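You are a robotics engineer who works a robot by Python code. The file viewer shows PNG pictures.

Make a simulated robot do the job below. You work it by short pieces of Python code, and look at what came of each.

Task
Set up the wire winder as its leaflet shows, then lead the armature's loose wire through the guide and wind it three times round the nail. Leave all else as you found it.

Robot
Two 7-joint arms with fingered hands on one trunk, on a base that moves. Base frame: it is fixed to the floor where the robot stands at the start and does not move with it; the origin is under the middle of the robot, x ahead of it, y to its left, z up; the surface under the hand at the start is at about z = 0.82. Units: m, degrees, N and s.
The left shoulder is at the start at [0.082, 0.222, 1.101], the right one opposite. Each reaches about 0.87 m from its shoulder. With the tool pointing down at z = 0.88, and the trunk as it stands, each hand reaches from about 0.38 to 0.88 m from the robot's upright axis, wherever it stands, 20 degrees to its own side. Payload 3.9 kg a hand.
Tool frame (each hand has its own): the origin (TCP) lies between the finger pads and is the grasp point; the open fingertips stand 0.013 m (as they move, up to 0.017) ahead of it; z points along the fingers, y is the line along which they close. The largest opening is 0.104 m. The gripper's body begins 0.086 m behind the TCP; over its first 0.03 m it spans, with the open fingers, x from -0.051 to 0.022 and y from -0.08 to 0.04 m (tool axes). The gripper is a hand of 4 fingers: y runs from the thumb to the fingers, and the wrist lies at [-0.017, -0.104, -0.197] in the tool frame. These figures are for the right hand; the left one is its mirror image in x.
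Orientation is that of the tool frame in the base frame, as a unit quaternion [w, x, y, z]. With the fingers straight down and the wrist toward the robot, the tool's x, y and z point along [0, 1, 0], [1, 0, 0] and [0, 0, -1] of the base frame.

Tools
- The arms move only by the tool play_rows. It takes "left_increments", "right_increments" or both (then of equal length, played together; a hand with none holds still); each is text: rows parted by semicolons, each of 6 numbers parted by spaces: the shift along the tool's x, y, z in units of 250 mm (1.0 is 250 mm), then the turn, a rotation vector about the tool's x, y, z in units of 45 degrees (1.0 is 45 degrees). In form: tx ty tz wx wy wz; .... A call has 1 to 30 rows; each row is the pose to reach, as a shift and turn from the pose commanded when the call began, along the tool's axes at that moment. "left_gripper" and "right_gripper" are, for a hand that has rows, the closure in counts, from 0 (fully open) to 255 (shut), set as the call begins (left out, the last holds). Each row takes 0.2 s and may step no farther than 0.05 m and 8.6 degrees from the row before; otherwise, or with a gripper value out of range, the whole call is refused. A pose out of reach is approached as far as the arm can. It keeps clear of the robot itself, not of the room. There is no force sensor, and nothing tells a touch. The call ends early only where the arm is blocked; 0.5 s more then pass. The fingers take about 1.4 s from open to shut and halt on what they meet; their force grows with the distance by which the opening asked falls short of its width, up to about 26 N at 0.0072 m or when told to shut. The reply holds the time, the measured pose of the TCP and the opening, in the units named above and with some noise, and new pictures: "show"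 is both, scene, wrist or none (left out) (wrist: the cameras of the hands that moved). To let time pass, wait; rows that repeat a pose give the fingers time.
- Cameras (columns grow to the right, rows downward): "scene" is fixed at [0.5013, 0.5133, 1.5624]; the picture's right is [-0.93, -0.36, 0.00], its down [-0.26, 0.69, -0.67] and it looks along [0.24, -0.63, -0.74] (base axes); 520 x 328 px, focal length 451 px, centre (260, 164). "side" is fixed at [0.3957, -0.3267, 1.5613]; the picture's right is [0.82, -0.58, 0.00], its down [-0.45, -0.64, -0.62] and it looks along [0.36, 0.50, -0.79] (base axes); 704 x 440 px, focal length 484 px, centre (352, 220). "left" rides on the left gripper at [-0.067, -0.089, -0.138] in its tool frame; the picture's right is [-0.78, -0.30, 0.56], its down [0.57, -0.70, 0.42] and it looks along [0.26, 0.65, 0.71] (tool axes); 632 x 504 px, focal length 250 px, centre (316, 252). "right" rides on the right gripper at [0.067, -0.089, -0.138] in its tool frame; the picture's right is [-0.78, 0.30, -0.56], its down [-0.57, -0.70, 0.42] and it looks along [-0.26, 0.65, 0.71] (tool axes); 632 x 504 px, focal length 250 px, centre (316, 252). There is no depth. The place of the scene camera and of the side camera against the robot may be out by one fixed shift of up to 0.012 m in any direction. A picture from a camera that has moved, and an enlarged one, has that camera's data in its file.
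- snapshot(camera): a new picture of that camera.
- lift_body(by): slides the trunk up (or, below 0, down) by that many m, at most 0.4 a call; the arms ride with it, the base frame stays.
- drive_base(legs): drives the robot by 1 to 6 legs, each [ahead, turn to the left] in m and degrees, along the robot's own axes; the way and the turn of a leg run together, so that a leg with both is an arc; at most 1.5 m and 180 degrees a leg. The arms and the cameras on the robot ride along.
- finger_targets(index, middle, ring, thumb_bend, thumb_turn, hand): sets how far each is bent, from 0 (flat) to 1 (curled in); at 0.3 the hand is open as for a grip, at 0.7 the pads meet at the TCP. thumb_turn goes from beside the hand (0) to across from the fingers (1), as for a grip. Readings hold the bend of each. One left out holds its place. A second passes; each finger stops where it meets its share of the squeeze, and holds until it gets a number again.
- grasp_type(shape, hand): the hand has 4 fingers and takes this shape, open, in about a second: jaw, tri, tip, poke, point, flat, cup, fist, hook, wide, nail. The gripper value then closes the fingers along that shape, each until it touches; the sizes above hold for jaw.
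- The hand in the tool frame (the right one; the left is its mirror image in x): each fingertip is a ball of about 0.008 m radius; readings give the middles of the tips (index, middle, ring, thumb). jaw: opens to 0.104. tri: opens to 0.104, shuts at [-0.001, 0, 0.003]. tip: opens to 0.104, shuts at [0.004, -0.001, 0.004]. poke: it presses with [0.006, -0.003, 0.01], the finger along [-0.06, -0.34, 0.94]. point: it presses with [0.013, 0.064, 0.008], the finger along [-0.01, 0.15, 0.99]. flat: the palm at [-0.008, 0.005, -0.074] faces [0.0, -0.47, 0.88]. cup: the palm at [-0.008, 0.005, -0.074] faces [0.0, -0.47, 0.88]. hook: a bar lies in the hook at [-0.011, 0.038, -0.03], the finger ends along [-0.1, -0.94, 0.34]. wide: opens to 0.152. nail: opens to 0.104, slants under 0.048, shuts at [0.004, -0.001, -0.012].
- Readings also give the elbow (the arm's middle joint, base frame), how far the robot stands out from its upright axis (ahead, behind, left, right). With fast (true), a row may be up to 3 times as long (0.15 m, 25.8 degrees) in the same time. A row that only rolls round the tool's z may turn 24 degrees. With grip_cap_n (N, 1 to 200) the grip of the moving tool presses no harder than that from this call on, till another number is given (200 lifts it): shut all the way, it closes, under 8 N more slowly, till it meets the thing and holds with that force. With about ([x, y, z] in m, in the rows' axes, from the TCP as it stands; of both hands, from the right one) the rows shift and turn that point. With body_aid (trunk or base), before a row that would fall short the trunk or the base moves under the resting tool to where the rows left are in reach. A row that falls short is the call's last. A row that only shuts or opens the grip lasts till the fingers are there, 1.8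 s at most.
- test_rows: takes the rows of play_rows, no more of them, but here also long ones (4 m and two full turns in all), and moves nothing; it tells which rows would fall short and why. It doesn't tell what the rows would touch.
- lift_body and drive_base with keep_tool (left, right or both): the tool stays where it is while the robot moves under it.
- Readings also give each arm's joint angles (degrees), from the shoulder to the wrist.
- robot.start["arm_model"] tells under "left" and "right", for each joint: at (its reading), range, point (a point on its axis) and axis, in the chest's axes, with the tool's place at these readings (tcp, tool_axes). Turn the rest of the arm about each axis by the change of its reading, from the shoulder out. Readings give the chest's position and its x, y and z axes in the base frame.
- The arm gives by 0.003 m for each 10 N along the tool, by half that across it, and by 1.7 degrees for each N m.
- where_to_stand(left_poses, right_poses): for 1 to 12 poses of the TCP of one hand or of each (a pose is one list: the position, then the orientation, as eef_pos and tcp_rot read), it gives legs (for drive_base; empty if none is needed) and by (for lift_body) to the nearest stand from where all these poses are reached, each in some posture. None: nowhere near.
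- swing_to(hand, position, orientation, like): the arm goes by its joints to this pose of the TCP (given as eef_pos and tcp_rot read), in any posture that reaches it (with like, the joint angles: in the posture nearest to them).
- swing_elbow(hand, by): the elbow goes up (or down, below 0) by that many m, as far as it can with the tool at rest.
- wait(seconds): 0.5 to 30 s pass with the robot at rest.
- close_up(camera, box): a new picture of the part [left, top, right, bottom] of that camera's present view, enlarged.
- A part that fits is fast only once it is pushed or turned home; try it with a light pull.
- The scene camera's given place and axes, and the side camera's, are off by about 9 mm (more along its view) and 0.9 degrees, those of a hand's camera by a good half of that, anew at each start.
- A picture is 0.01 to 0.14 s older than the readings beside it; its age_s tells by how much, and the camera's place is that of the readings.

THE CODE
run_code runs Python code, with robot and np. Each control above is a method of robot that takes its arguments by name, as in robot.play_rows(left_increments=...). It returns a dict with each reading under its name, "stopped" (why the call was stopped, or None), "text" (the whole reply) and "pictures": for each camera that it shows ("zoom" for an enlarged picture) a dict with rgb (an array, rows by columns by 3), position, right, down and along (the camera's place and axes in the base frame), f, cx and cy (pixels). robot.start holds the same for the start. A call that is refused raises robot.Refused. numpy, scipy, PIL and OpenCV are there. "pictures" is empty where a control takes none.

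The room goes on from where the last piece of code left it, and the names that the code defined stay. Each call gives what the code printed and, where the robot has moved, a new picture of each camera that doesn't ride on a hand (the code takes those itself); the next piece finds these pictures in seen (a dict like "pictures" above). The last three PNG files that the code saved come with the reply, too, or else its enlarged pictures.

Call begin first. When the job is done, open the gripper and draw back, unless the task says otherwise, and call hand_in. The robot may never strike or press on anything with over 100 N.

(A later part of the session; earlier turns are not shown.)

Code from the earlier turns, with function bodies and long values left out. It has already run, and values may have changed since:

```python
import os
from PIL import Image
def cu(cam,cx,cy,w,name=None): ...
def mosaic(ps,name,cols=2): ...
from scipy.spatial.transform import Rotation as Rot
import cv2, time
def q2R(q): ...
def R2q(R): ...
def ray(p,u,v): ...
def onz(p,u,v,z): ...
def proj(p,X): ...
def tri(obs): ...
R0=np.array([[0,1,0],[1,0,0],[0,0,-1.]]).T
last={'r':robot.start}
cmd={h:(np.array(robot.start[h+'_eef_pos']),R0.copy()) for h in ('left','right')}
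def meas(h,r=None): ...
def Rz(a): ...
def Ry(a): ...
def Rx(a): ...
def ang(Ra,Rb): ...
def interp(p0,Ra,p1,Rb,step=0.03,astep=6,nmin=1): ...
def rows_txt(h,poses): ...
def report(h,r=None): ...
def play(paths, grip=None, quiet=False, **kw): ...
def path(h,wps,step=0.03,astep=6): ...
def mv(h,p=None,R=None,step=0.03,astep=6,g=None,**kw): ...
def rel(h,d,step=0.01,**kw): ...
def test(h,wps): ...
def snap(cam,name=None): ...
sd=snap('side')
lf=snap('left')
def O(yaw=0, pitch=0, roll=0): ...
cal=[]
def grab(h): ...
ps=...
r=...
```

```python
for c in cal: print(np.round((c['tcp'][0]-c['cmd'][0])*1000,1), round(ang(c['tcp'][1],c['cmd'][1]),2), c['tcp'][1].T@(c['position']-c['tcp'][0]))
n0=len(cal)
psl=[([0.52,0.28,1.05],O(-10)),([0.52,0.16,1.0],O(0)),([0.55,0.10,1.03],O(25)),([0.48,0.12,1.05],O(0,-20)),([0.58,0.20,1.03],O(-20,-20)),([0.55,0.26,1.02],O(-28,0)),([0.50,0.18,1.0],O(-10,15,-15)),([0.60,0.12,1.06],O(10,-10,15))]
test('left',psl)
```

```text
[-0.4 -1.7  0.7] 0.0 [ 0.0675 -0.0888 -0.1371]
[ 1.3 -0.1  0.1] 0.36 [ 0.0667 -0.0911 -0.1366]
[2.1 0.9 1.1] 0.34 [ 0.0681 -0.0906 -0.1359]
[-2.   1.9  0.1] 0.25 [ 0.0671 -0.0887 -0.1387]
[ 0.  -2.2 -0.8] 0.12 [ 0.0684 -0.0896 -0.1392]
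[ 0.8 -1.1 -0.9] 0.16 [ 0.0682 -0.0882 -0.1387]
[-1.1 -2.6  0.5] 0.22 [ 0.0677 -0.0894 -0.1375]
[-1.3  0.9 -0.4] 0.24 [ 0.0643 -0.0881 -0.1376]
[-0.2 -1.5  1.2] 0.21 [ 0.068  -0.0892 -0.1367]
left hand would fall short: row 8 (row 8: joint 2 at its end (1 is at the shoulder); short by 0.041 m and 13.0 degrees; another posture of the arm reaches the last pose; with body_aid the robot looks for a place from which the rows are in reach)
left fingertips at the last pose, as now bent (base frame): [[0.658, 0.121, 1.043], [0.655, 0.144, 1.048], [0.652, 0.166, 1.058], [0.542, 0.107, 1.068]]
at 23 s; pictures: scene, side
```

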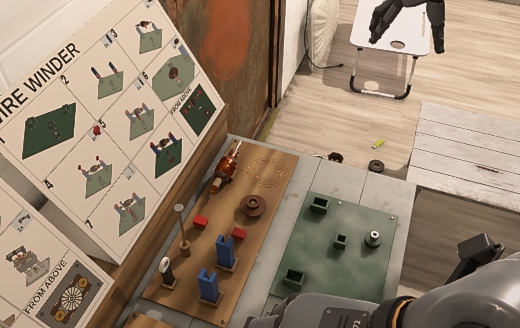

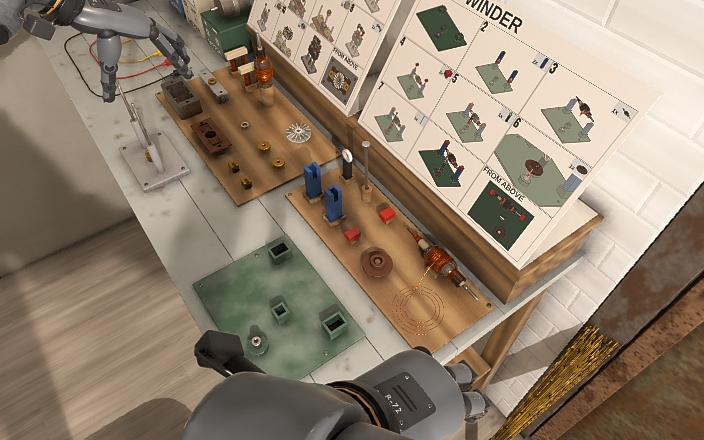

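```python
psl[7]=([0.60,0.15,1.05],O(0,-10,5))
grab('left')
for p,R in psl:
    r=mv('left',p,R,step=0.04,astep=8,quiet=True)
    grab('left')
mv('left',[0.50,0.36,1.10],O(0),step=0.04,astep=8)
for c in cal:
    Rc=c['cmd'][1]
    print(c['hand'],np.round((c['tcp'][0]-c['cmd'][0])*1000,1), round(ang(c['tcp'][1],c['cmd'][1]),2), Rc.T@(c['position']-c['cmd'][0]), Rc.T@c['along'],Rc.T@c['right'])
mosaic(cal[n0:],'a.png',3)
```

```text
left pos [0.4984 0.3604 1.1014] err mm [-1.6  0.4  1.4] aerr 0.16 w 0.1039 t 41.0 stop None
right [-0.4 -1.7  0.7] 0.0 [ 0.0658 -0.0892 -0.1378] [-0.2649  0.6481  0.714 ] [-0.7759  0.2964 -0.5569]
right [ 1.3 -0.1  0.1] 0.36 [ 0.0671 -0.0894 -0.1366] [-0.2684  0.647   0.7137] [-0.7745  0.2955 -0.5593]
right [2.1 0.9 1.1] 0.34 [ 0.0687 -0.0887 -0.137 ] [-0.2638  0.6501  0.7126] [-0.7719  0.3008 -0.5601]
right [-2.   1.9  0.1] 0.25 [ 0.0676 -0.091  -0.1392] [-0.2665  0.6462  0.7152] [-0.7752  0.2974 -0.5574]
right [ 0.  -2.2 -0.8] 0.12 [ 0.0665 -0.0894 -0.1383] [-0.2684  0.6491  0.7118] [-0.7744  0.2941 -0.5603]
right [ 0.8 -1.1 -0.9] 0.16 [ 0.0668 -0.0879 -0.1377] [-0.2638  0.6506  0.712 ] [-0.7755  0.2958 -0.5577]
right [-1.1 -2.6  0.5] 0.22 [ 0.0656 -0.0914 -0.1383] [-0.2618  0.6476  0.7157] [-0.7763  0.2993 -0.5548]
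right [-1.3  0.9 -0.4] 0.24 [ 0.065  -0.09   -0.1369] [-0.2639  0.6498  0.7128] [-0.7762  0.2956 -0.5569]
right [-0.2 -1.5  1.2] 0.21 [ 0.0658 -0.0893 -0.1378] [-0.2629  0.649   0.7139] [-0.7754  0.2983 -0.5567]
left [ 0.6 -0.9 -0.5] 0.11 [-0.0689 -0.0884 -0.1377] [0.2659 0.6478 0.714 ] [-0.7751 -0.2967  0.5579]
left [-0.1 -2.1  0.5] 0.26 [-0.0686 -0.0876 -0.1398] [0.2624 0.6463 0.7166] [-0.7759 -0.3001  0.5548]
left [-0.3  0.5  0. ] 0.27 [-0.0674 -0.0882 -0.1372] [0.2616 0.6514 0.7122] [-0.7775 -0.295   0.5555]
left [ 0.2 -1.3 -1.3] 0.16 [-0.0695 -0.0887 -0.1376] [0.2673 0.6468 0.7143] [-0.776  -0.2951  0.5576]
left [ 0.2 -1.  -0.6] 0.34 [-0.0674 -0.0885 -0.1388] [0.2601 0.6478 0.716 ] [-0.7771 -0.2997  0.5534]
left [ 1.9 -1.7 -0.7] 0.19 [-0.0667 -0.0848 -0.1392] [0.2671 0.6457 0.7153] [-0.7774 -0.294   0.5559]
left [ 0.8  0.  -0.7] 0.19 [-0.0655 -0.088  -0.1378] [0.263  0.6484 0.7144] [-0.7763 -0.2976  0.5558]
left [0.7 0.4 0.9] 0.04 [-0.0672 -0.0887 -0.1379] [0.2644 0.6493 0.7131] [-0.7755 -0.2965  0.5574]
left [ 0.3 -1.  -0.7] 0.21 [-0.0674 -0.0876 -0.1394] [0.2626 0.6491 0.714 ] [-0.7745 -0.2996  0.5572]
at 41 s; pictures: scene, side, a.png
```

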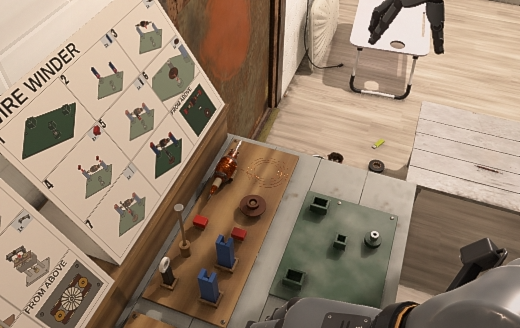

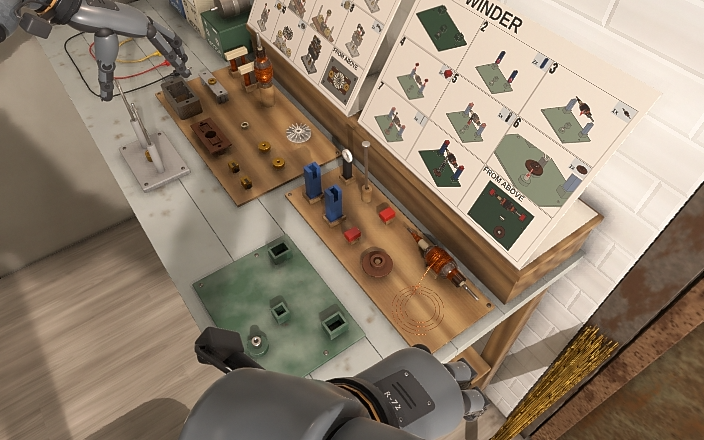

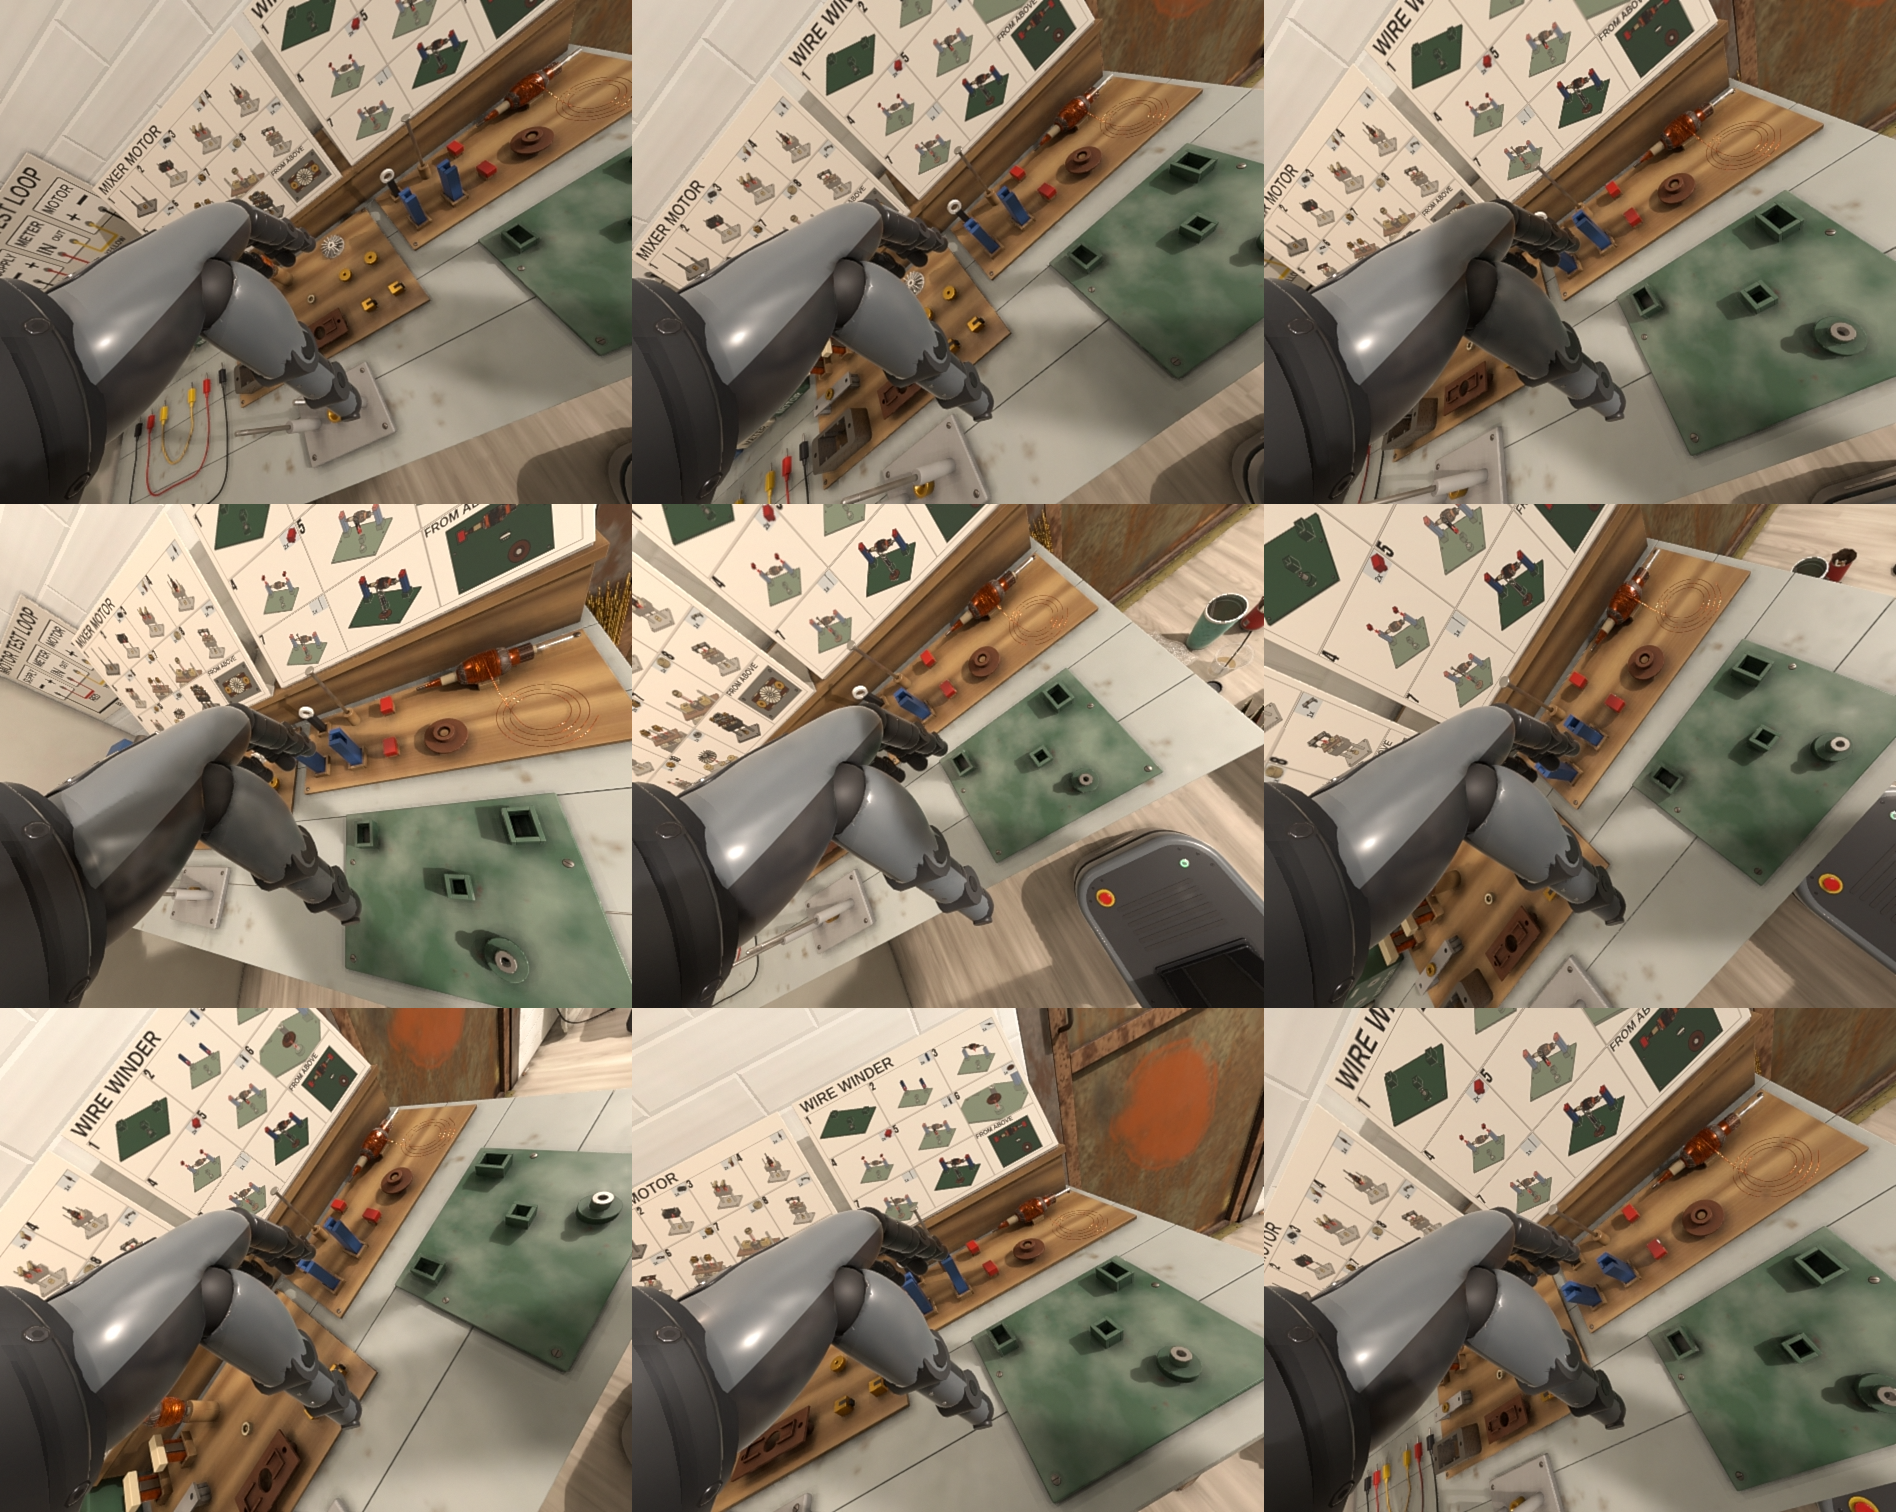

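```python
from scipy.optimize import least_squares
from scipy.sparse import lil_matrix
def camR(p): 
    M=np.stack([p['right'],p['down'],p['along']],1); U,_,Vt=np.linalg.svd(M); return U@Vt
maskR=np.full((504,632),255,np.uint8)
cv2.fillPoly(maskR,[np.array([[300,235],[345,190],[400,168],[450,180],[570,240],[632,225],[632,504],[540,504],[520,420],[425,335],[370,375],[300,410],[255,420],[250,375],[300,310],[345,265],[320,255]])],0)
maskL=maskR[:,::-1].copy(); maskL=cv2.erode(maskL,np.ones((31,31),np.uint8)); 
cv2.fillPoly(maskL,[np.array([[0,260],[220,190],[320,230],[290,290],[370,400],[360,430],[310,420],[200,350],[110,430],[110,504],[0,504]])],0)
sift=cv2.SIFT_create(nfeatures=4000,contrastThreshold=0.02)
def feats(p,mask=None,up=2):
    g=cv2.cvtColor(p['rgb'],cv2.COLOR_RGB2GRAY); g=cv2.resize(g,None,fx=up,fy=up,interpolation=cv2.INTER_CUBIC)
    m=None if mask is None else cv2.resize(mask,None,fx=up,fy=up,interpolation=cv2.INTER_NEAREST)
    k,d=sift.detectAndCompute(g,m)
    xy=(np.array([q.pt for q in k])+0.5-0.25)/up   # continuous px coords (pixel centre = +0.5)
    d=np.sqrt(d/(d.sum(1,keepdims=True)+1e-7))
    return xy,d.astype(np.float32)
t0=time.time()
sc=snap('scene'); sd=snap('side'); sc['hand']='scene'; sd['hand']='side'
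imgs=cal+[sc,sd]
F=[feats(p,{'right':maskR,'left':maskL}.get(p['hand'])) for p in imgs]
def dirs(p,xy):
    d=np.c_[(xy[:,0]-p['cx'])/p['f'],(xy[:,1]-p['cy'])/p['f'],np.ones(len(xy))]@camR(p).T
    return d/np.linalg.norm(d,axis=1,keepdims=True)
bf=cv2.BFMatcher()
pairs={}
for i in range(len(imgs)):
    for j in range(i+1,len(imgs)):
        m=bf.knnMatch(F[i][1],F[j][1],k=2)
        m=np.array([(a.queryIdx,a.trainIdx) for a,b in m if a.distance<0.75*b.distance])
        if len(m)<8: continue
        d1=dirs(imgs[i],F[i][0][m[:,0]]); d2=dirs(imgs[j],F[j][0][m[:,1]])
        b=imgs[j]['position']-imgs[i]['position']
        n=np.cross(d1,b/np.linalg.norm(b)); n/=np.linalg.norm(n,axis=1,keepdims=True)
        ok=np.abs((n*d2).sum(1))<0.06
        m=m[ok]
        if len(m)<12: continue
        a1=(F[i][0][m[:,0]]-[imgs[i]['cx'],imgs[i]['cy']])/imgs[i]['f']; a2=(F[j][0][m[:,1]]-[imgs[j]['cx'],imgs[j]['cy']])/imgs[j]['f']
        E,inl=cv2.findEssentialMat(a1,a2,np.eye(3),cv2.RANSAC,0.999,1.0/250)
        if inl is None: continue
        m=m[inl.ravel()>0]
        if len(m)>=10: pairs[i,j]=m
print(time.time()-t0,len(pairs))
M=np.zeros((len(imgs),)*2,int)
for (i,j),m in pairs.items(): M[i,j]=M[j,i]=len(m)
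print(M)
```

```text
127.12461280822754 190
[[  0 348 279 144 127 115 128 100 136  20  57  60  32  30  13  81 139  27  75  49]
 [348   0 502 231 167 236 366 290 220  58 149 131  71  96  62 217 231  63 150 100]
 [279 502   0 337 306 272 208 184 282  26  74 122  57  63  70 149 201  64 127  93]
 [144 231 337   0 395 170 120  83 442  44  67  84  47  66  51 141 172  58  91  68]
 [127 167 306 395   0 234  99  56 285  21  58  82  43 108  55 117 139  41  95  50]
 [115 236 272 170 234   0 143  46 268  13  25  53  72  92  85  94  62  82  96  96]
 [128 366 208 120  99 143   0 260 154  63 118 139  72 144  93 164 188 108 120 138]
 [100 290 184  83  56  46 260   0  91 217 239 203 104 134  68 269 404 116 235 184]
 [136 220 282 442 285 268 154  91   0  23  52  76  52  55 101  85 104 117  82  83]
 [ 20  58  26  44  21  13  63 217  23   0 402 321 200 125  88 162 168 179 121  42]
 [ 57 149  74  67  58  25 118 239  52 402   0 503 200 129 162 385 338 299 168  66]
 [ 60 131 122  84  82  53 139 203  76 321 503   0 323 217 189 253 305 397 133  78]
 [ 32  71  57  47  43  72  72 104  52 200 200 323   0 249 186  92  73 316  92  77]
 [ 30  96  63  66 108  92 144 134  55 125 129 217 249   0 220  81  53 190  70 106]
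 [ 13  62  70  51  55  85  93  68 101  88 162 189 186 220   0 122  66 288 126  49]
 [ 81 217 149 141 117  94 164 269  85 162 385 253  92  81 122   0 352 143 243 111]
 [139 231 201 172 139  62 188 404 104 168 338 305  73  53  66 352   0 122 185 109]
 [ 27  63  64  58  41  82 108 116 117 179 299 397 316 190 288 143 122   0 110  71]
 [ 75 150 127  91  95  96 120 235  82 121 168 133  92  70 126 243 185 110   0 141]
 [ 49 100  93  68  50  96 138 184  83  42  66  78  77 106  49 111 109  71 141   0]]
at 41 s; pictures: none, as the robot has not moved
```

```python
print(os.cpu_count())
par={}
def find(a):
    while par.setdefault(a,a)!=a:
        par[a]=par[par[a]]; a=par[a]
    return a
for (i,j),m in pairs.items():
    for a,b in m: par[find((i,int(a)))]=find((j,int(b)))
tr={}
for k in list(par): tr.setdefault(find(k),[]).append(k)
tracks=[t for t in tr.values() if len(t)>=3 and len(set(i for i,_ in t))==len(t)]
print(len(tracks))
X=[];obs=[]
for t in tracks:
    P,res=tri([(imgs[i],*F[i][0][a]) for i,a in t])
    dist=[np.linalg.norm(P-imgs[i]['position']) for i,a in t]
    fr=all((P-imgs[i]['position'])@imgs[i]['along']>0.1 for i,a in t)
    if fr and max(np.array(res)/dist)<0.05 and max(dist)<3:
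        for i,a in t: obs.append((i,len(X),*F[i][0][a]))
        X.append(P)
X=np.array(X);obs=np.array(obs); print(X.shape,obs.shape)
import scipy.sparse as sp, scipy.sparse.linalg as spl
def BA(imgs,X,obs,sig_t=0.001,sig_r=0.0025,iters=12,base=None,w_obs=None):
    groups=['right','left','scene','side']; N=len(imgs)
    gi=np.array([groups.index(p['hand']) for p in imgs])
    Rn=np.array([camR(p) for p in imgs]) if base is None else base[0]; tn=np.array([p['position'] for p in imgs]) if base is None else base[1]
    f=np.array([p['f'] for p in imgs]); c=np.array([[p['cx'],p['cy']] for p in imgs])
    G=np.zeros((4,6)); D=np.zeros((N,6)); X=X.copy()
    oi=obs[:,0].astype(int); oj=obs[:,1].astype(int); uv=obs[:,2:4]
    hand=(gi<2)
    st=np.where(hand,sig_t,1e-5); sr=np.where(hand,sig_r,1e-5)
    for it in range(iters):
        T=G[gi]+D
        Rc=Rn@Rot.from_rotvec(T[:,3:]).as_matrix(); tc=tn+np.einsum('nij,nj->ni',Rn,T[:,:3])
        Y=np.einsum('nji,nj->ni',Rc[oi],X[oj]-tc[oi])
        e=c[oi]+f[oi,None]*Y[:,:2]/Y[:,2:]-uv
        en=np.linalg.norm(e,axis=1); s=max(0.4,4*0.6**it)
        w=1/np.sqrt(1+(en/s)**2)/0.35
        if w_obs is not None: w=w*w_obs
        Jy=np.zeros((len(oi),2,3)); Jy[:,0,0]=Jy[:,1,1]=f[oi]/Y[:,2]; Jy[:,:,2]=-f[oi,None]*Y[:,:2]/Y[:,2:]**2
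        JX=Jy@Rc[oi].transpose(0,2,1)
        Sk=np.zeros((len(oi),3,3)); Sk[:,0,1]=-Y[:,2];Sk[:,0,2]=Y[:,1];Sk[:,1,0]=Y[:,2];Sk[:,1,2]=-Y[:,0];Sk[:,2,0]=-Y[:,1];Sk[:,2,1]=Y[:,0]
        JC=np.concatenate([-JX@Rn[oi],Jy@Sk],2)
        vals=np.concatenate([JC,JC,JX],2)*w[:,None,None]
        nc=24+6*N
        cols=np.concatenate([6*gi[oi][:,None]+np.arange(6),24+6*oi[:,None]+np.arange(6),nc+3*oj[:,None]+np.arange(3)],1)
        J=sp.csr_matrix((vals.ravel(),np.repeat(cols[:,None,:],2,1).ravel(),np.arange(0,vals.size+1,15)),shape=(2*len(oi),nc+3*len(X)))
        pw=np.concatenate([np.tile([1/0.008]*3+[1/0.015]*3,4),np.concatenate([[1/a]*3+[1/b]*3 for a,b in zip(st,sr)])])**2
        H=(J.T@J).tocsr(); g=J.T@(e*w[:,None]).ravel()
        A=H[:nc,:nc].toarray()+np.diag(pw); B=H[:nc,nc:].toarray()
        Hp=np.zeros((len(X),3,3)); JXw=JX*w[:,None,None]; np.add.at(Hp,oj,JXw.transpose(0,2,1)@JXw); Hp+=np.eye(3)*10
        Hi=np.linalg.inv(Hp); BH=np.einsum('cpi,pij->cpj',B.reshape(nc,-1,3),Hi).reshape(nc,-1)
        gc=g[:nc]+pw*np.r_[G.ravel(),D.ravel()]
        Sm=A-BH@B.T
        dc=-np.linalg.solve(Sm,gc-BH@g[nc:])
        dX=-np.einsum('pij,pj->pi',Hi,(g[nc:]+B.T@dc).reshape(-1,3))
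        G+=dc[:24].reshape(4,6); D+=dc[24:].reshape(N,6); X+=dX
    print('median err',np.median(en),'inl',np.mean(en<1))
    return G,D,X,Rc,tc,np.sqrt(np.diag(np.linalg.inv(Sm)))[:24].reshape(4,6),en
t0=time.time()
G,D,X1,Rc,tc,sg,en=BA(imgs,X,obs)
print(time.time()-t0)
sc6=np.array([1000]*3+[57.3]*3)
print(G*sc6);print(sg*sc6);print(D*sc6)
```

```text
2
2127
(2051, 3) (10028, 4)
median err 0.17558225180236015 inl 0.9260071798962903
2.167353391647339
[[  4.3252   1.6179   4.0545  -0.7154   0.11     0.2254]
 [  0.5111  -6.4075  -1.9315  -0.2972  -0.1044  -0.4697]
 [ -0.7065   5.7706 -13.2586  -0.0772   0.2341   0.0261]
 [  0.8662  12.4915   8.9572   0.3442   0.1433  -0.124 ]]
[[1.0353 0.9636 1.1282 0.1099 0.1027 0.1006]
 [1.0266 0.9792 1.1458 0.109  0.1039 0.1017]
 [1.4582 1.3539 2.008  0.0868 0.104  0.1024]
 [1.5409 1.4748 1.9771 0.1003 0.11   0.1037]]
[[ 0.0425  0.2425 -0.1279 -0.0107 -0.0221 -0.0542]
 [ 0.1334 -1.1913  0.7256  0.0097  0.017  -0.0156]
 [ 0.7755 -0.4971 -0.1474 -0.046  -0.032   0.0686]
 [-0.5414 -0.1886  0.6485  0.0766 -0.0168  0.0683]
 [-0.2458 -0.1352  0.6531  0.0059 -0.0455 -0.023 ]
 [ 0.0931  1.3755 -0.6021  0.038   0.0243 -0.0439]
 [ 1.1125  0.7548 -0.2093 -0.0714  0.0242 -0.0202]
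 [-1.0677  0.0001 -0.7902  0.0464  0.0656  0.0105]
 [-0.2345 -0.3354 -0.0869 -0.0685 -0.0117  0.0159]
 [ 0.467  -0.4381 -0.7377  0.0969  0.0024 -0.0489]
 [ 0.1443  0.2793  0.5342  0.0319 -0.006  -0.0147]
 [-0.5415 -0.4362 -0.9479 -0.0757 -0.0052  0.0142]
 [-0.4385  0.4654  0.8116 -0.0357 -0.0055  0.0793]
 [-0.1606 -0.3756  0.1874  0.0776 -0.0077 -0.0876]
 [ 0.6795 -0.1496 -0.1167 -0.015   0.0151  0.0461]
 [ 0.2045  0.369  -0.1924 -0.0465  0.006  -0.0013]
 [-0.4725 -0.0893 -0.2527 -0.0028 -0.0215  0.0144]
 [ 0.1258  0.275   0.6843 -0.0389  0.0194 -0.0146]
 [-0.      0.     -0.     -0.      0.      0.    ]
 [ 0.      0.      0.      0.      0.     -0.    ]]
at 41 s; pictures: none, as the robot has not moved
```

```python
G,D,X1,Rc,tc,sg,en=BA(imgs,X,obs,sig_t=0.0006,sig_r=0.0009)
print(G*sc6);print(sg*sc6);print((D[:18]*sc6).std(0))
groups=['right','left','scene','side']
def fix(p,cam):
    g=G[groups.index(cam)]; Rn=camR(p); R=Rn@Rot.from_rotvec(g[3:]).as_matrix()
    q=dict(p); q['position']=p['position']+Rn@g[:3]; q['right'],q['down'],q['along']=R[:,0],R[:,1],R[:,2]; q['cam']=cam; q['raw']=(p['position'],Rn)
    return q
mount={}
for h in ('right','left'):
    cs=[c for c in cal if c['hand']==h]
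    t=np.mean([c['tcp'][1].T@(c['position']-c['tcp'][0]) for c in cs],0); R=Rot.from_matrix([c['tcp'][1].T@camR(c) for c in cs]).mean().as_matrix()
    mount[h]=(t,R); print(h,t,R.T)
for k,c in enumerate(cal):
    t,R=mount[c['hand']]; Rn=camR(c)
    Rt=(Rn@Rot.from_rotvec(D[k,3:]).as_matrix())@R.T; pt=c['position']+Rn@D[k,:3]-Rt@t
    Rt2=Rn@R.T; pt2=c['position']-Rt2@t
    print(c['hand'],'true-cmd',np.round((pt-c['cmd'][0])*1e3,1),'read-true',np.round((c['tcp'][0]-pt)*1e3,1),'camtcp-true',np.round((pt2-pt)*1e3,1),'ang cmd %.2f read %.2f'%(ang(Rt,c['cmd'][1]),ang(Rt,c['tcp'][1])))
```

```text
median err 0.17657992089811025 inl 0.925109692859992
[[  4.312    1.5721   4.0312  -0.7376   0.1019   0.2142]
 [  0.4376  -6.3851  -1.9135  -0.3126  -0.0837  -0.4729]
 [ -0.9944   5.8504 -13.3772  -0.0781   0.2556   0.0055]
 [  1.0524  12.2899   8.8775   0.3232   0.1266  -0.1176]]
[[0.6312 0.5922 0.721  0.0478 0.0444 0.0461]
 [0.6279 0.6002 0.731  0.0465 0.0456 0.047 ]
 [0.7737 0.779  1.3113 0.0407 0.0483 0.0511]
 [1.001  0.9906 1.3096 0.0595 0.0649 0.0557]]
[0.4736 0.5531 0.5559 0.0442 0.0218 0.0399]
right [ 0.0673 -0.0893 -0.1375] [[-0.7756  0.2956 -0.5578]
 [-0.5726 -0.7013  0.4245]
 [-0.2657  0.6486  0.7132]]
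left [-0.0671 -0.0885 -0.1384] [[-0.7756 -0.2964  0.5573]
 [ 0.5731 -0.7009  0.4247]
 [ 0.2647  0.6488  0.7135]]
right true-cmd [-0.3 -1.5  0.1] read-true [-0.1 -0.2  0.6] camtcp-true [0.3 0.1 0. ] ang cmd 0.09 read 0.09
right true-cmd [ 1.  -0.1 -0.8] read-true [0.3 0.  0.9] camtcp-true [-1.3 -0.6 -0.1] ang cmd 0.20 read 0.18
right true-cmd [1.3 1.3 0.2] read-true [ 0.8 -0.4  0.9] camtcp-true [-0.3  0.2 -0.6] ang cmd 0.34 read 0.06
right true-cmd [-1.2  1.3  0.8] read-true [-0.8  0.6 -0.7] camtcp-true [-0.7 -0.3  0.6] ang cmd 0.13 read 0.16
right true-cmd [ 0.5 -1.1  0.2] read-true [-0.5 -1.1 -1. ] camtcp-true [-0.2 -0.2  0.7] ang cmd 0.15 read 0.10
right true-cmd [ 1.  -0.7  0.1] read-true [-0.2 -0.4 -1. ] camtcp-true [ 0.8  1.  -0.4] ang cmd 0.21 read 0.14
right true-cmd [-1.3 -3.5  0.7] read-true [ 0.2  0.9 -0.2] camtcp-true [-0.2  1.4 -0.4] ang cmd 0.25 read 0.09
right true-cmd [-0.8 -1.1 -0.9] read-true [-0.5  2.   0.5] camtcp-true [ 0.8 -0.7 -0.3] ang cmd 0.16 read 0.09
right true-cmd [-0.  -0.8  0.2] read-true [-0.2 -0.7  1. ] camtcp-true [ 0.  -0.3  0.1] ang cmd 0.17 read 0.05
left true-cmd [-0.1 -2.5 -0.1] read-true [ 0.7  1.6 -0.4] camtcp-true [-0.   0.9 -0.7] ang cmd 0.02 read 0.13
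left true-cmd [ 0.3 -1.8  0.4] read-true [-0.4 -0.3  0.1] camtcp-true [-0.2 -0.1  0.5] ang cmd 0.26 read 0.13
left true-cmd [ 0.5 -0.8 -0.2] read-true [-0.8  1.3  0.2] camtcp-true [ 0.4 -0.1 -1. ] ang cmd 0.24 read 0.12
left true-cmd [ 0.2 -1.2 -1.5] read-true [ 0.  -0.1  0.2] camtcp-true [ 0.2 -0.9  0.6] ang cmd 0.22 read 0.16
left true-cmd [ 0.5 -1.3 -0.1] read-true [-0.3  0.3 -0.5] camtcp-true [-0.7  0.2 -0. ] ang cmd 0.34 read 0.03
left true-cmd [ 2.6 -0.9 -0.8] read-true [-0.7 -0.8  0.1] camtcp-true [0.5 0.5 0.2] ang cmd 0.29 read 0.19
left true-cmd [ 0.6  1.3 -1. ] read-true [ 0.2 -1.3  0.3] camtcp-true [ 0.5 -0.3  0.2] ang cmd 0.13 read 0.17
left true-cmd [0.  0.2 0. ] read-true [0.7 0.2 0.9] camtcp-true [ 0.1 -0.4 -0.4] ang cmd 0.05 read 0.08
left true-cmd [ 1.1 -0.3 -0.2] read-true [-0.8 -0.7 -0.5] camtcp-true [ 0.  -0.3  0.8] ang cmd 0.20 read 0.07
at 41 s; pictures: none, as the robot has not moved
```

```python
from PIL import ImageDraw
DIM={'side':(704,440),'scene':(520,328),'left':(632,504),'right':(632,504)}
def snap(cam,name=None):
    p=fix(robot.snapshot(camera=cam)['pictures'][cam],cam)
    if name: Image.fromarray(p['rgb']).save(name)
    return p
def cu(cam,cx,cy,w,name=None):
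    W,H=DIM[cam]; w=min(w,W); h=w*H/W
    l=min(max(0,cx-w/2),W-w); t=min(max(0,cy-h/2),H-h)
    r=robot.close_up(camera=cam,box=[float(l),float(t),float(l+w),float(t+h)])
    p=fix(r['pictures']['zoom'],cam)
    if name: Image.fromarray(p['rgb']).save(name)
    return p
fixedp={'side':snap('side'),'scene':snap('scene')}
def look(cam,X,size=0.1,base=None):
    b=base or fixedp.get(cam) or snap(cam)
    u,v=proj(b,X); d=(np.array(X)-b['position'])@b['along']
    return cu(cam,u,v,max(DIM[cam][0]/6,size*b['f']/d))
def ortho(p,z,cx,cy,size=0.08,n=500,grid=0.01,axes=None,label=True):
    # top view: up = +x, left = +y
    s=(np.arange(n)+0.5)/n-0.5
    Xg=np.stack([np.broadcast_to((cx-s*size)[:,None],(n,n)),np.broadcast_to((cy-s*size)[None,:],(n,n)),np.full((n,n),z)],-1)
    uv=proj(p,Xg).astype(np.float32)-0.5
    im=cv2.remap(p['rgb'],uv[...,0],uv[...,1],cv2.INTER_CUBIC)
    if grid:
        ov=im.copy()
        for g in np.arange(np.ceil((cx-size/2)/grid),np.floor((cx+size/2)/grid)+1)*grid:
            r=int(round((0.5-(g-cx)/size)*n-0.5)); cv2.line(ov,(0,r),(n,r),(255,255,0),1); cv2.putText(im,'%d'%round(g*1000),(2,r-2),0,0.38,(255,255,0),1);cv2.putText(ov,'%d'%round(g*1000),(2,r-2),0,0.38,(255,255,0),1)
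        for g in np.arange(np.ceil((cy-size/2)/grid),np.floor((cy+size/2)/grid)+1)*grid:
            c=int(round((0.5-(g-cy)/size)*n-0.5)); cv2.line(ov,(c,0),(c,n),(255,255,0),1); cv2.putText(im,'%d'%round(g*1000),(c+2,n-4),0,0.38,(255,255,0),1);cv2.putText(ov,'%d'%round(g*1000),(c+2,n-4),0,0.38,(255,255,0),1)
        im=cv2.addWeighted(im,0.7,ov,0.3,0)
    return im
def gam(p,g=0.6):
    q=dict(p); q['rgb']=(255*(p['rgb']/255.)**g).astype(np.uint8); return q
calf=[]
for k,c in enumerate(cal):
    q=dict(c); q['position']=tc[k]; q['right'],q['down'],q['along']=Rc[k].T; calf.append(q)
A=[look('side',[0.58,-0.025,0.855],0.1),look('scene',[0.58,-0.025,0.855],0.1)]
print({k:v for k,v in A[0].items() if k!='rgb'})
B=[look('side',[0.58,0.17,0.855],0.1),look('scene',[0.58,0.17,0.855],0.1)]
C=[look('side',[0.49,0.03,0.855],0.1),look('scene',[0.49,0.03,0.855],0.1)]
mosaic([gam(x) for x in A+B+C],'a.png')
```

```text
{'position': array([ 0.3942, -0.3307,  1.5467]), 'right': array([ 0.8169, -0.5767,  0.003 ]), 'down': array([-0.4498, -0.6404, -0.6225]), 'along': array([ 0.3609,  0.5072, -0.7826]), 'f': 2906.3, 'cx': 453.1, 'cy': -355.9, 'age_s': 0.037, 'cam': 'side', 'raw': (array([ 0.3957, -0.3267,  1.5613]), array([[ 0.8168, -0.4535,  0.3566],
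       [-0.5769, -0.6421,  0.5049],
       [ 0.    , -0.6181, -0.7861]]))}
at 41 s; pictures: a.png
```

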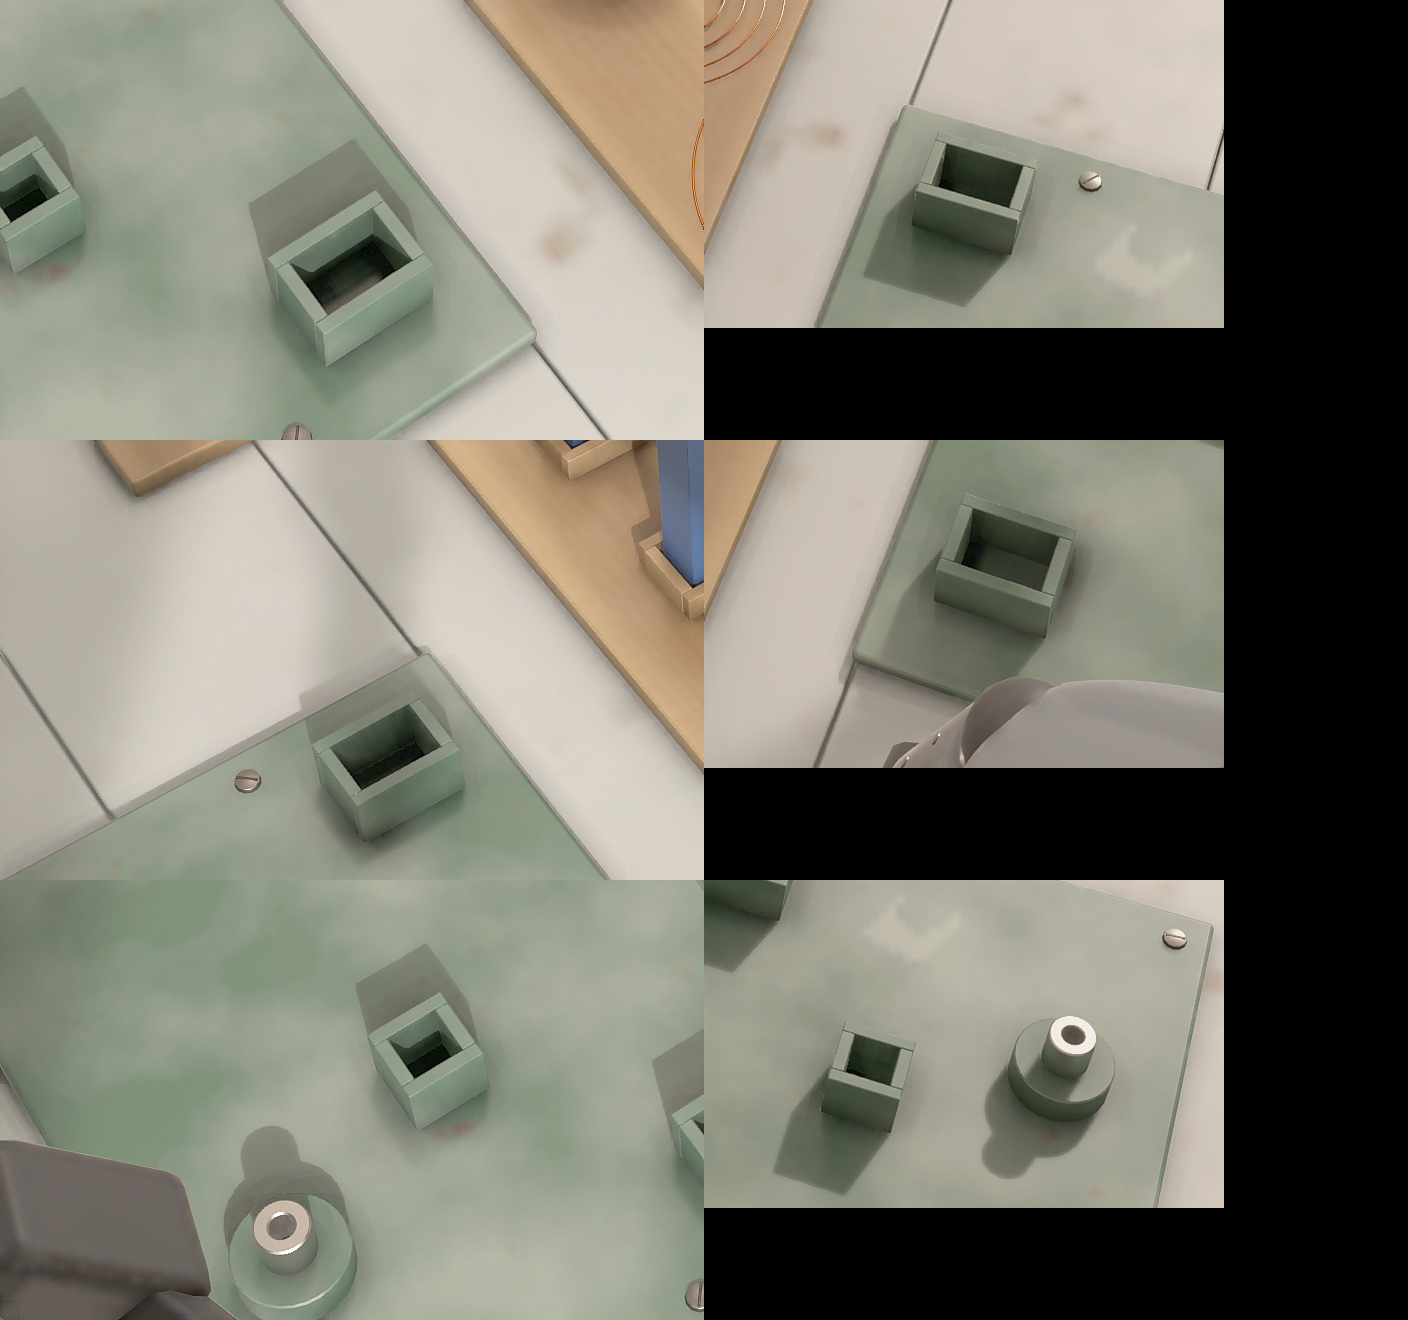

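```python
def T2(P,a,b,row=0): 
    X,r=tri([(P[0],a[0],a[1]-440*row),(P[1],b[0]-704,b[1]-440*row)]); print(X,r); return X
print('right socket outer top')
sr=[T2(A,(378,190),(915,191)),T2(A,(433,258),(938,133)),T2(A,(325,334),(1037,160)),T2(A,(269,262),(1020,212))]
print(np.mean(sr,0)); T2(A,(327,365),(1036,190))
print('left socket')
sl=[T2(B,(418,693),(935,568),1),T2(B,(463,755),(967,493),1),T2(B,(359,810),(1077,529),1),T2(B,(313,746),(1053,607),1)]
print(np.mean(sl,0))
print('guide socket')
sgd=[T2(C,(441,992),(826,1081),2),T2(C,(481,1051),(845,1021),2),T2(C,(412,1094),(916,1042),2),T2(C,(370,1033),(901,1102),2)]
print(np.mean(sgd,0))
print('boss'); T2(C,(282,1226),(1073,1034),2)
print('screws'); T2(C,(699,1296),(1090-0,181+880),2) if False else None
P1=[look('side',[0.70,0.21,0.88],0.1),look('scene',[0.70,0.20,0.89],0.1)]
P2=[look('side',[0.77,0.20,0.92],0.1),look('scene',[0.77,0.20,0.92],0.1)]
P3=[look('side',[0.74,0.07,0.85],0.1),look('scene',[0.74,0.07,0.85],0.1)]
mosaic([gam(x,0.8) for x in P1+P2+P3],'a.png')
```

```text
right socket outer top
[ 0.5935 -0.0168  0.844 ] [0.0001, 0.0001]
[ 0.5934 -0.0422  0.8453] [0.0005, 0.0005]
[ 0.5588 -0.0435  0.8445] [0.0, 0.0]
[ 0.5579 -0.0189  0.8465] [0.0004, 0.0004]
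[ 0.5759 -0.0303  0.8451]
[ 0.5577 -0.0442  0.8277] [0.0006, 0.0006]
left socket
[0.5931 0.1563 0.8433] [0.0001, 0.0001]
[0.5924 0.1294 0.843 ] [0.0004, 0.0004]
[0.5578 0.1295 0.8437] [0.0001, 0.0001]
[0.5573 0.1565 0.8446] [0.0005, 0.0005]
[0.5751 0.1429 0.8437]
guide socket
[0.5272 0.0506 0.8433] [0.0001, 0.0001]
[0.5269 0.028  0.845 ] [0.0001, 0.0001]
[0.5047 0.0276 0.8451] [0.0005, 0.0005]
[0.5043 0.0502 0.8444] [0.0008, 0.0008]
[0.5158 0.0391 0.8444]
boss
[0.4588 0.0114 0.8509] [0.0001, 0.0001]
screws
at 41 s; pictures: a.png
```

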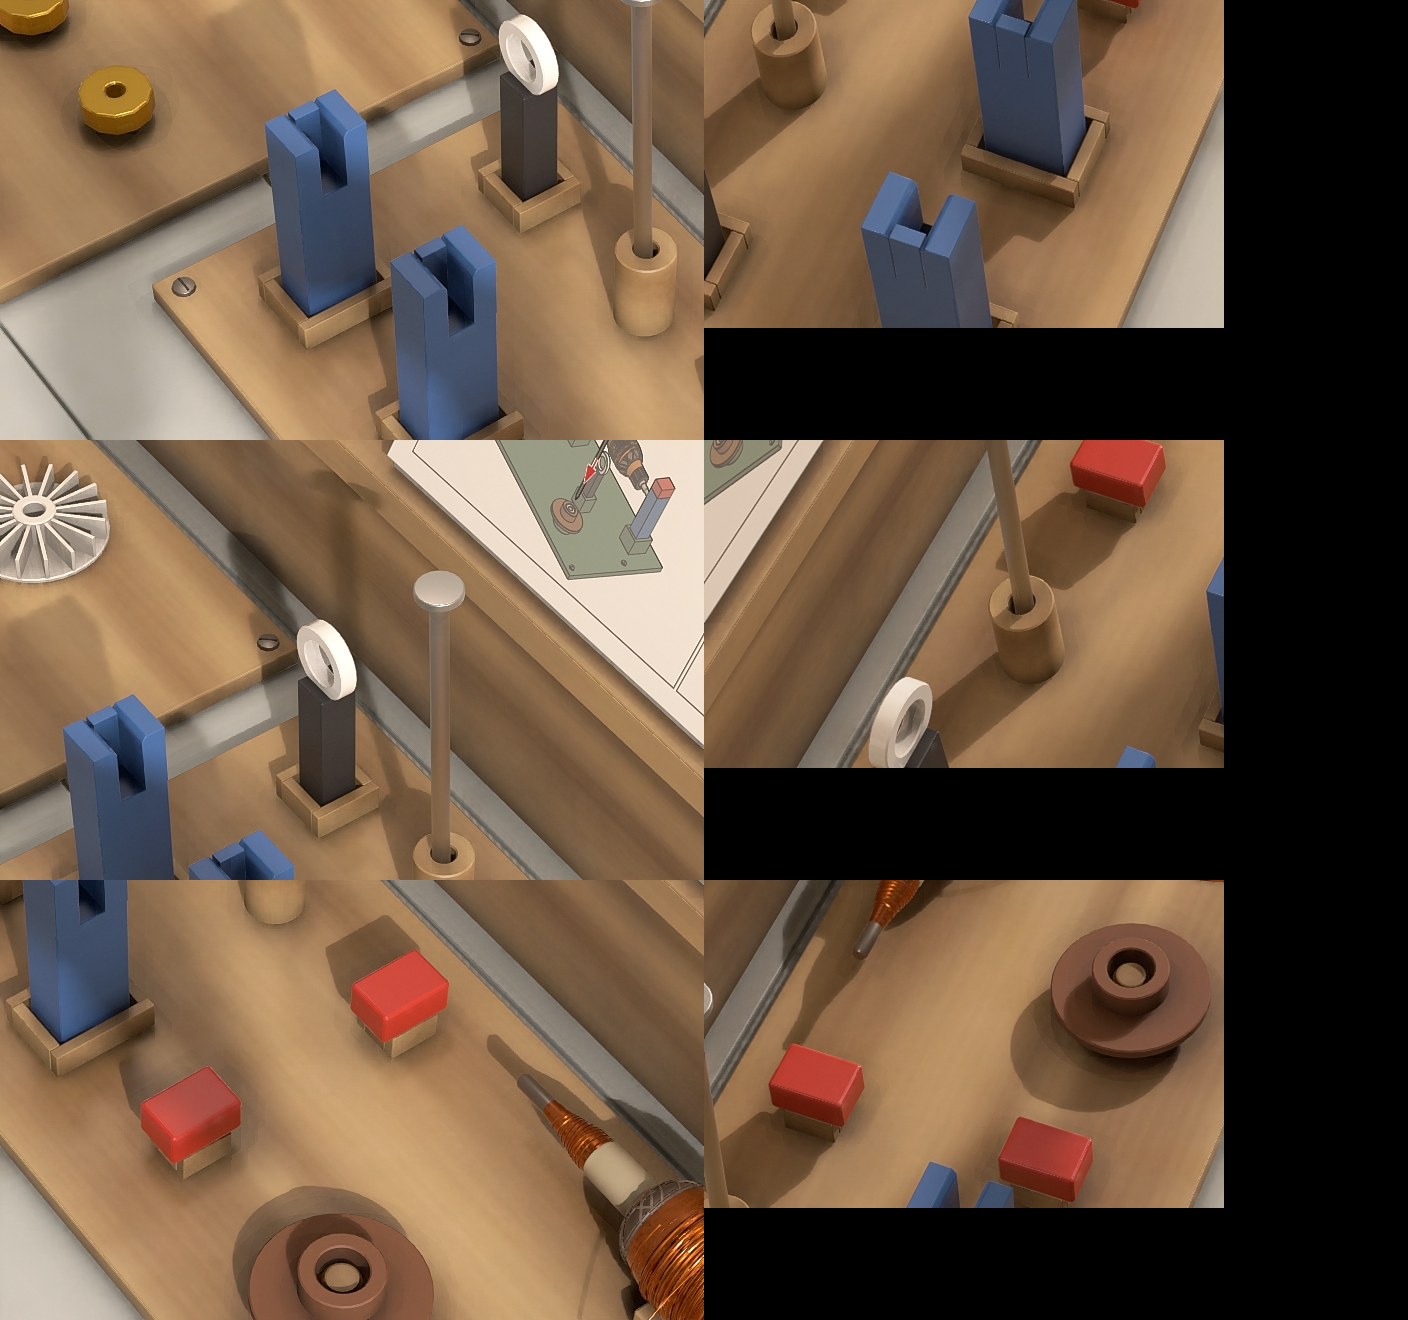

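```python
print('post L (y high) top corners')
pa=[T2(P1,(266,122),(962-0,222)),T2(P1,(335,89),(862,222)),T2(P1,(367,122),(891,172)),T2(P1,(300,155),(976,201))]
print('cap far'); T2(P3,(416,950),(770,1082),2);T2(P3,(448,985),(792,1043),2);T2(P3,(384,1019),(864,1064),2);T2(P3,(351,985),(843,1103),2)
print('cap near'); T2(P3,(209,1067),(1000,1156),2);T2(P3,(241,1103),(1018,1117),2);T2(P3,(174,1139),(1093,1137),2);T2(P3,(141,1103),(1075,1177),2)
print('disc top'); T2(P3,(343,1267),(1131,965),2)
print('shaft end'); T2(P3,(523,1080),(860,953),2)
print('ring'); T2(P2,(326,660),(901,723),1)
P4=[look('side',[0.78,-0.03,0.85],0.22),look('scene',[0.78,-0.03,0.85],0.22)]
P5=[look('side',[0.70,0.18,0.87],0.15),look('scene',[0.70,0.18,0.87],0.15)]
P6=[look('side',[0.77,0.18,0.92],0.22),look('scene',[0.77,0.18,0.92],0.22)]
mosaic([gam(x,0.8) for x in P4+P5+P6],'a.png')
```

```text
post L (y high) top corners
[0.6844 0.229  0.9171] [0.0008, 0.0008]
[0.712  0.2352 0.91  ] [0.0002, 0.0002]
[0.7122 0.2183 0.9089] [0.0004, 0.0004]
[0.6874 0.218  0.9091] [0.0008, 0.0008]
cap far
[0.7922 0.1056 0.8497] [0.0, 0.0]
[0.7922 0.0891 0.8491] [0.0003, 0.0003]
[0.7667 0.0889 0.8504] [0.0, 0.0]
[0.7664 0.1053 0.8509] [0.0, 0.0]
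cap near
[0.7122 0.1051 0.8497] [0.0, 0.0]
[0.7128 0.0891 0.8487] [0.0002, 0.0002]
[0.6875 0.0886 0.8505] [0.0001, 0.0001]
[0.6869 0.1048 0.8512] [0.0, 0.0]
disc top
[0.7004 0.0224 0.8523] [0.0, 0.0]
shaft end
[0.7878 0.0473 0.8483] [0.0001, 0.0001]
ring
[0.7792 0.2273 0.8935] [0.0002, 0.0002]
at 41 s; pictures: a.png
```

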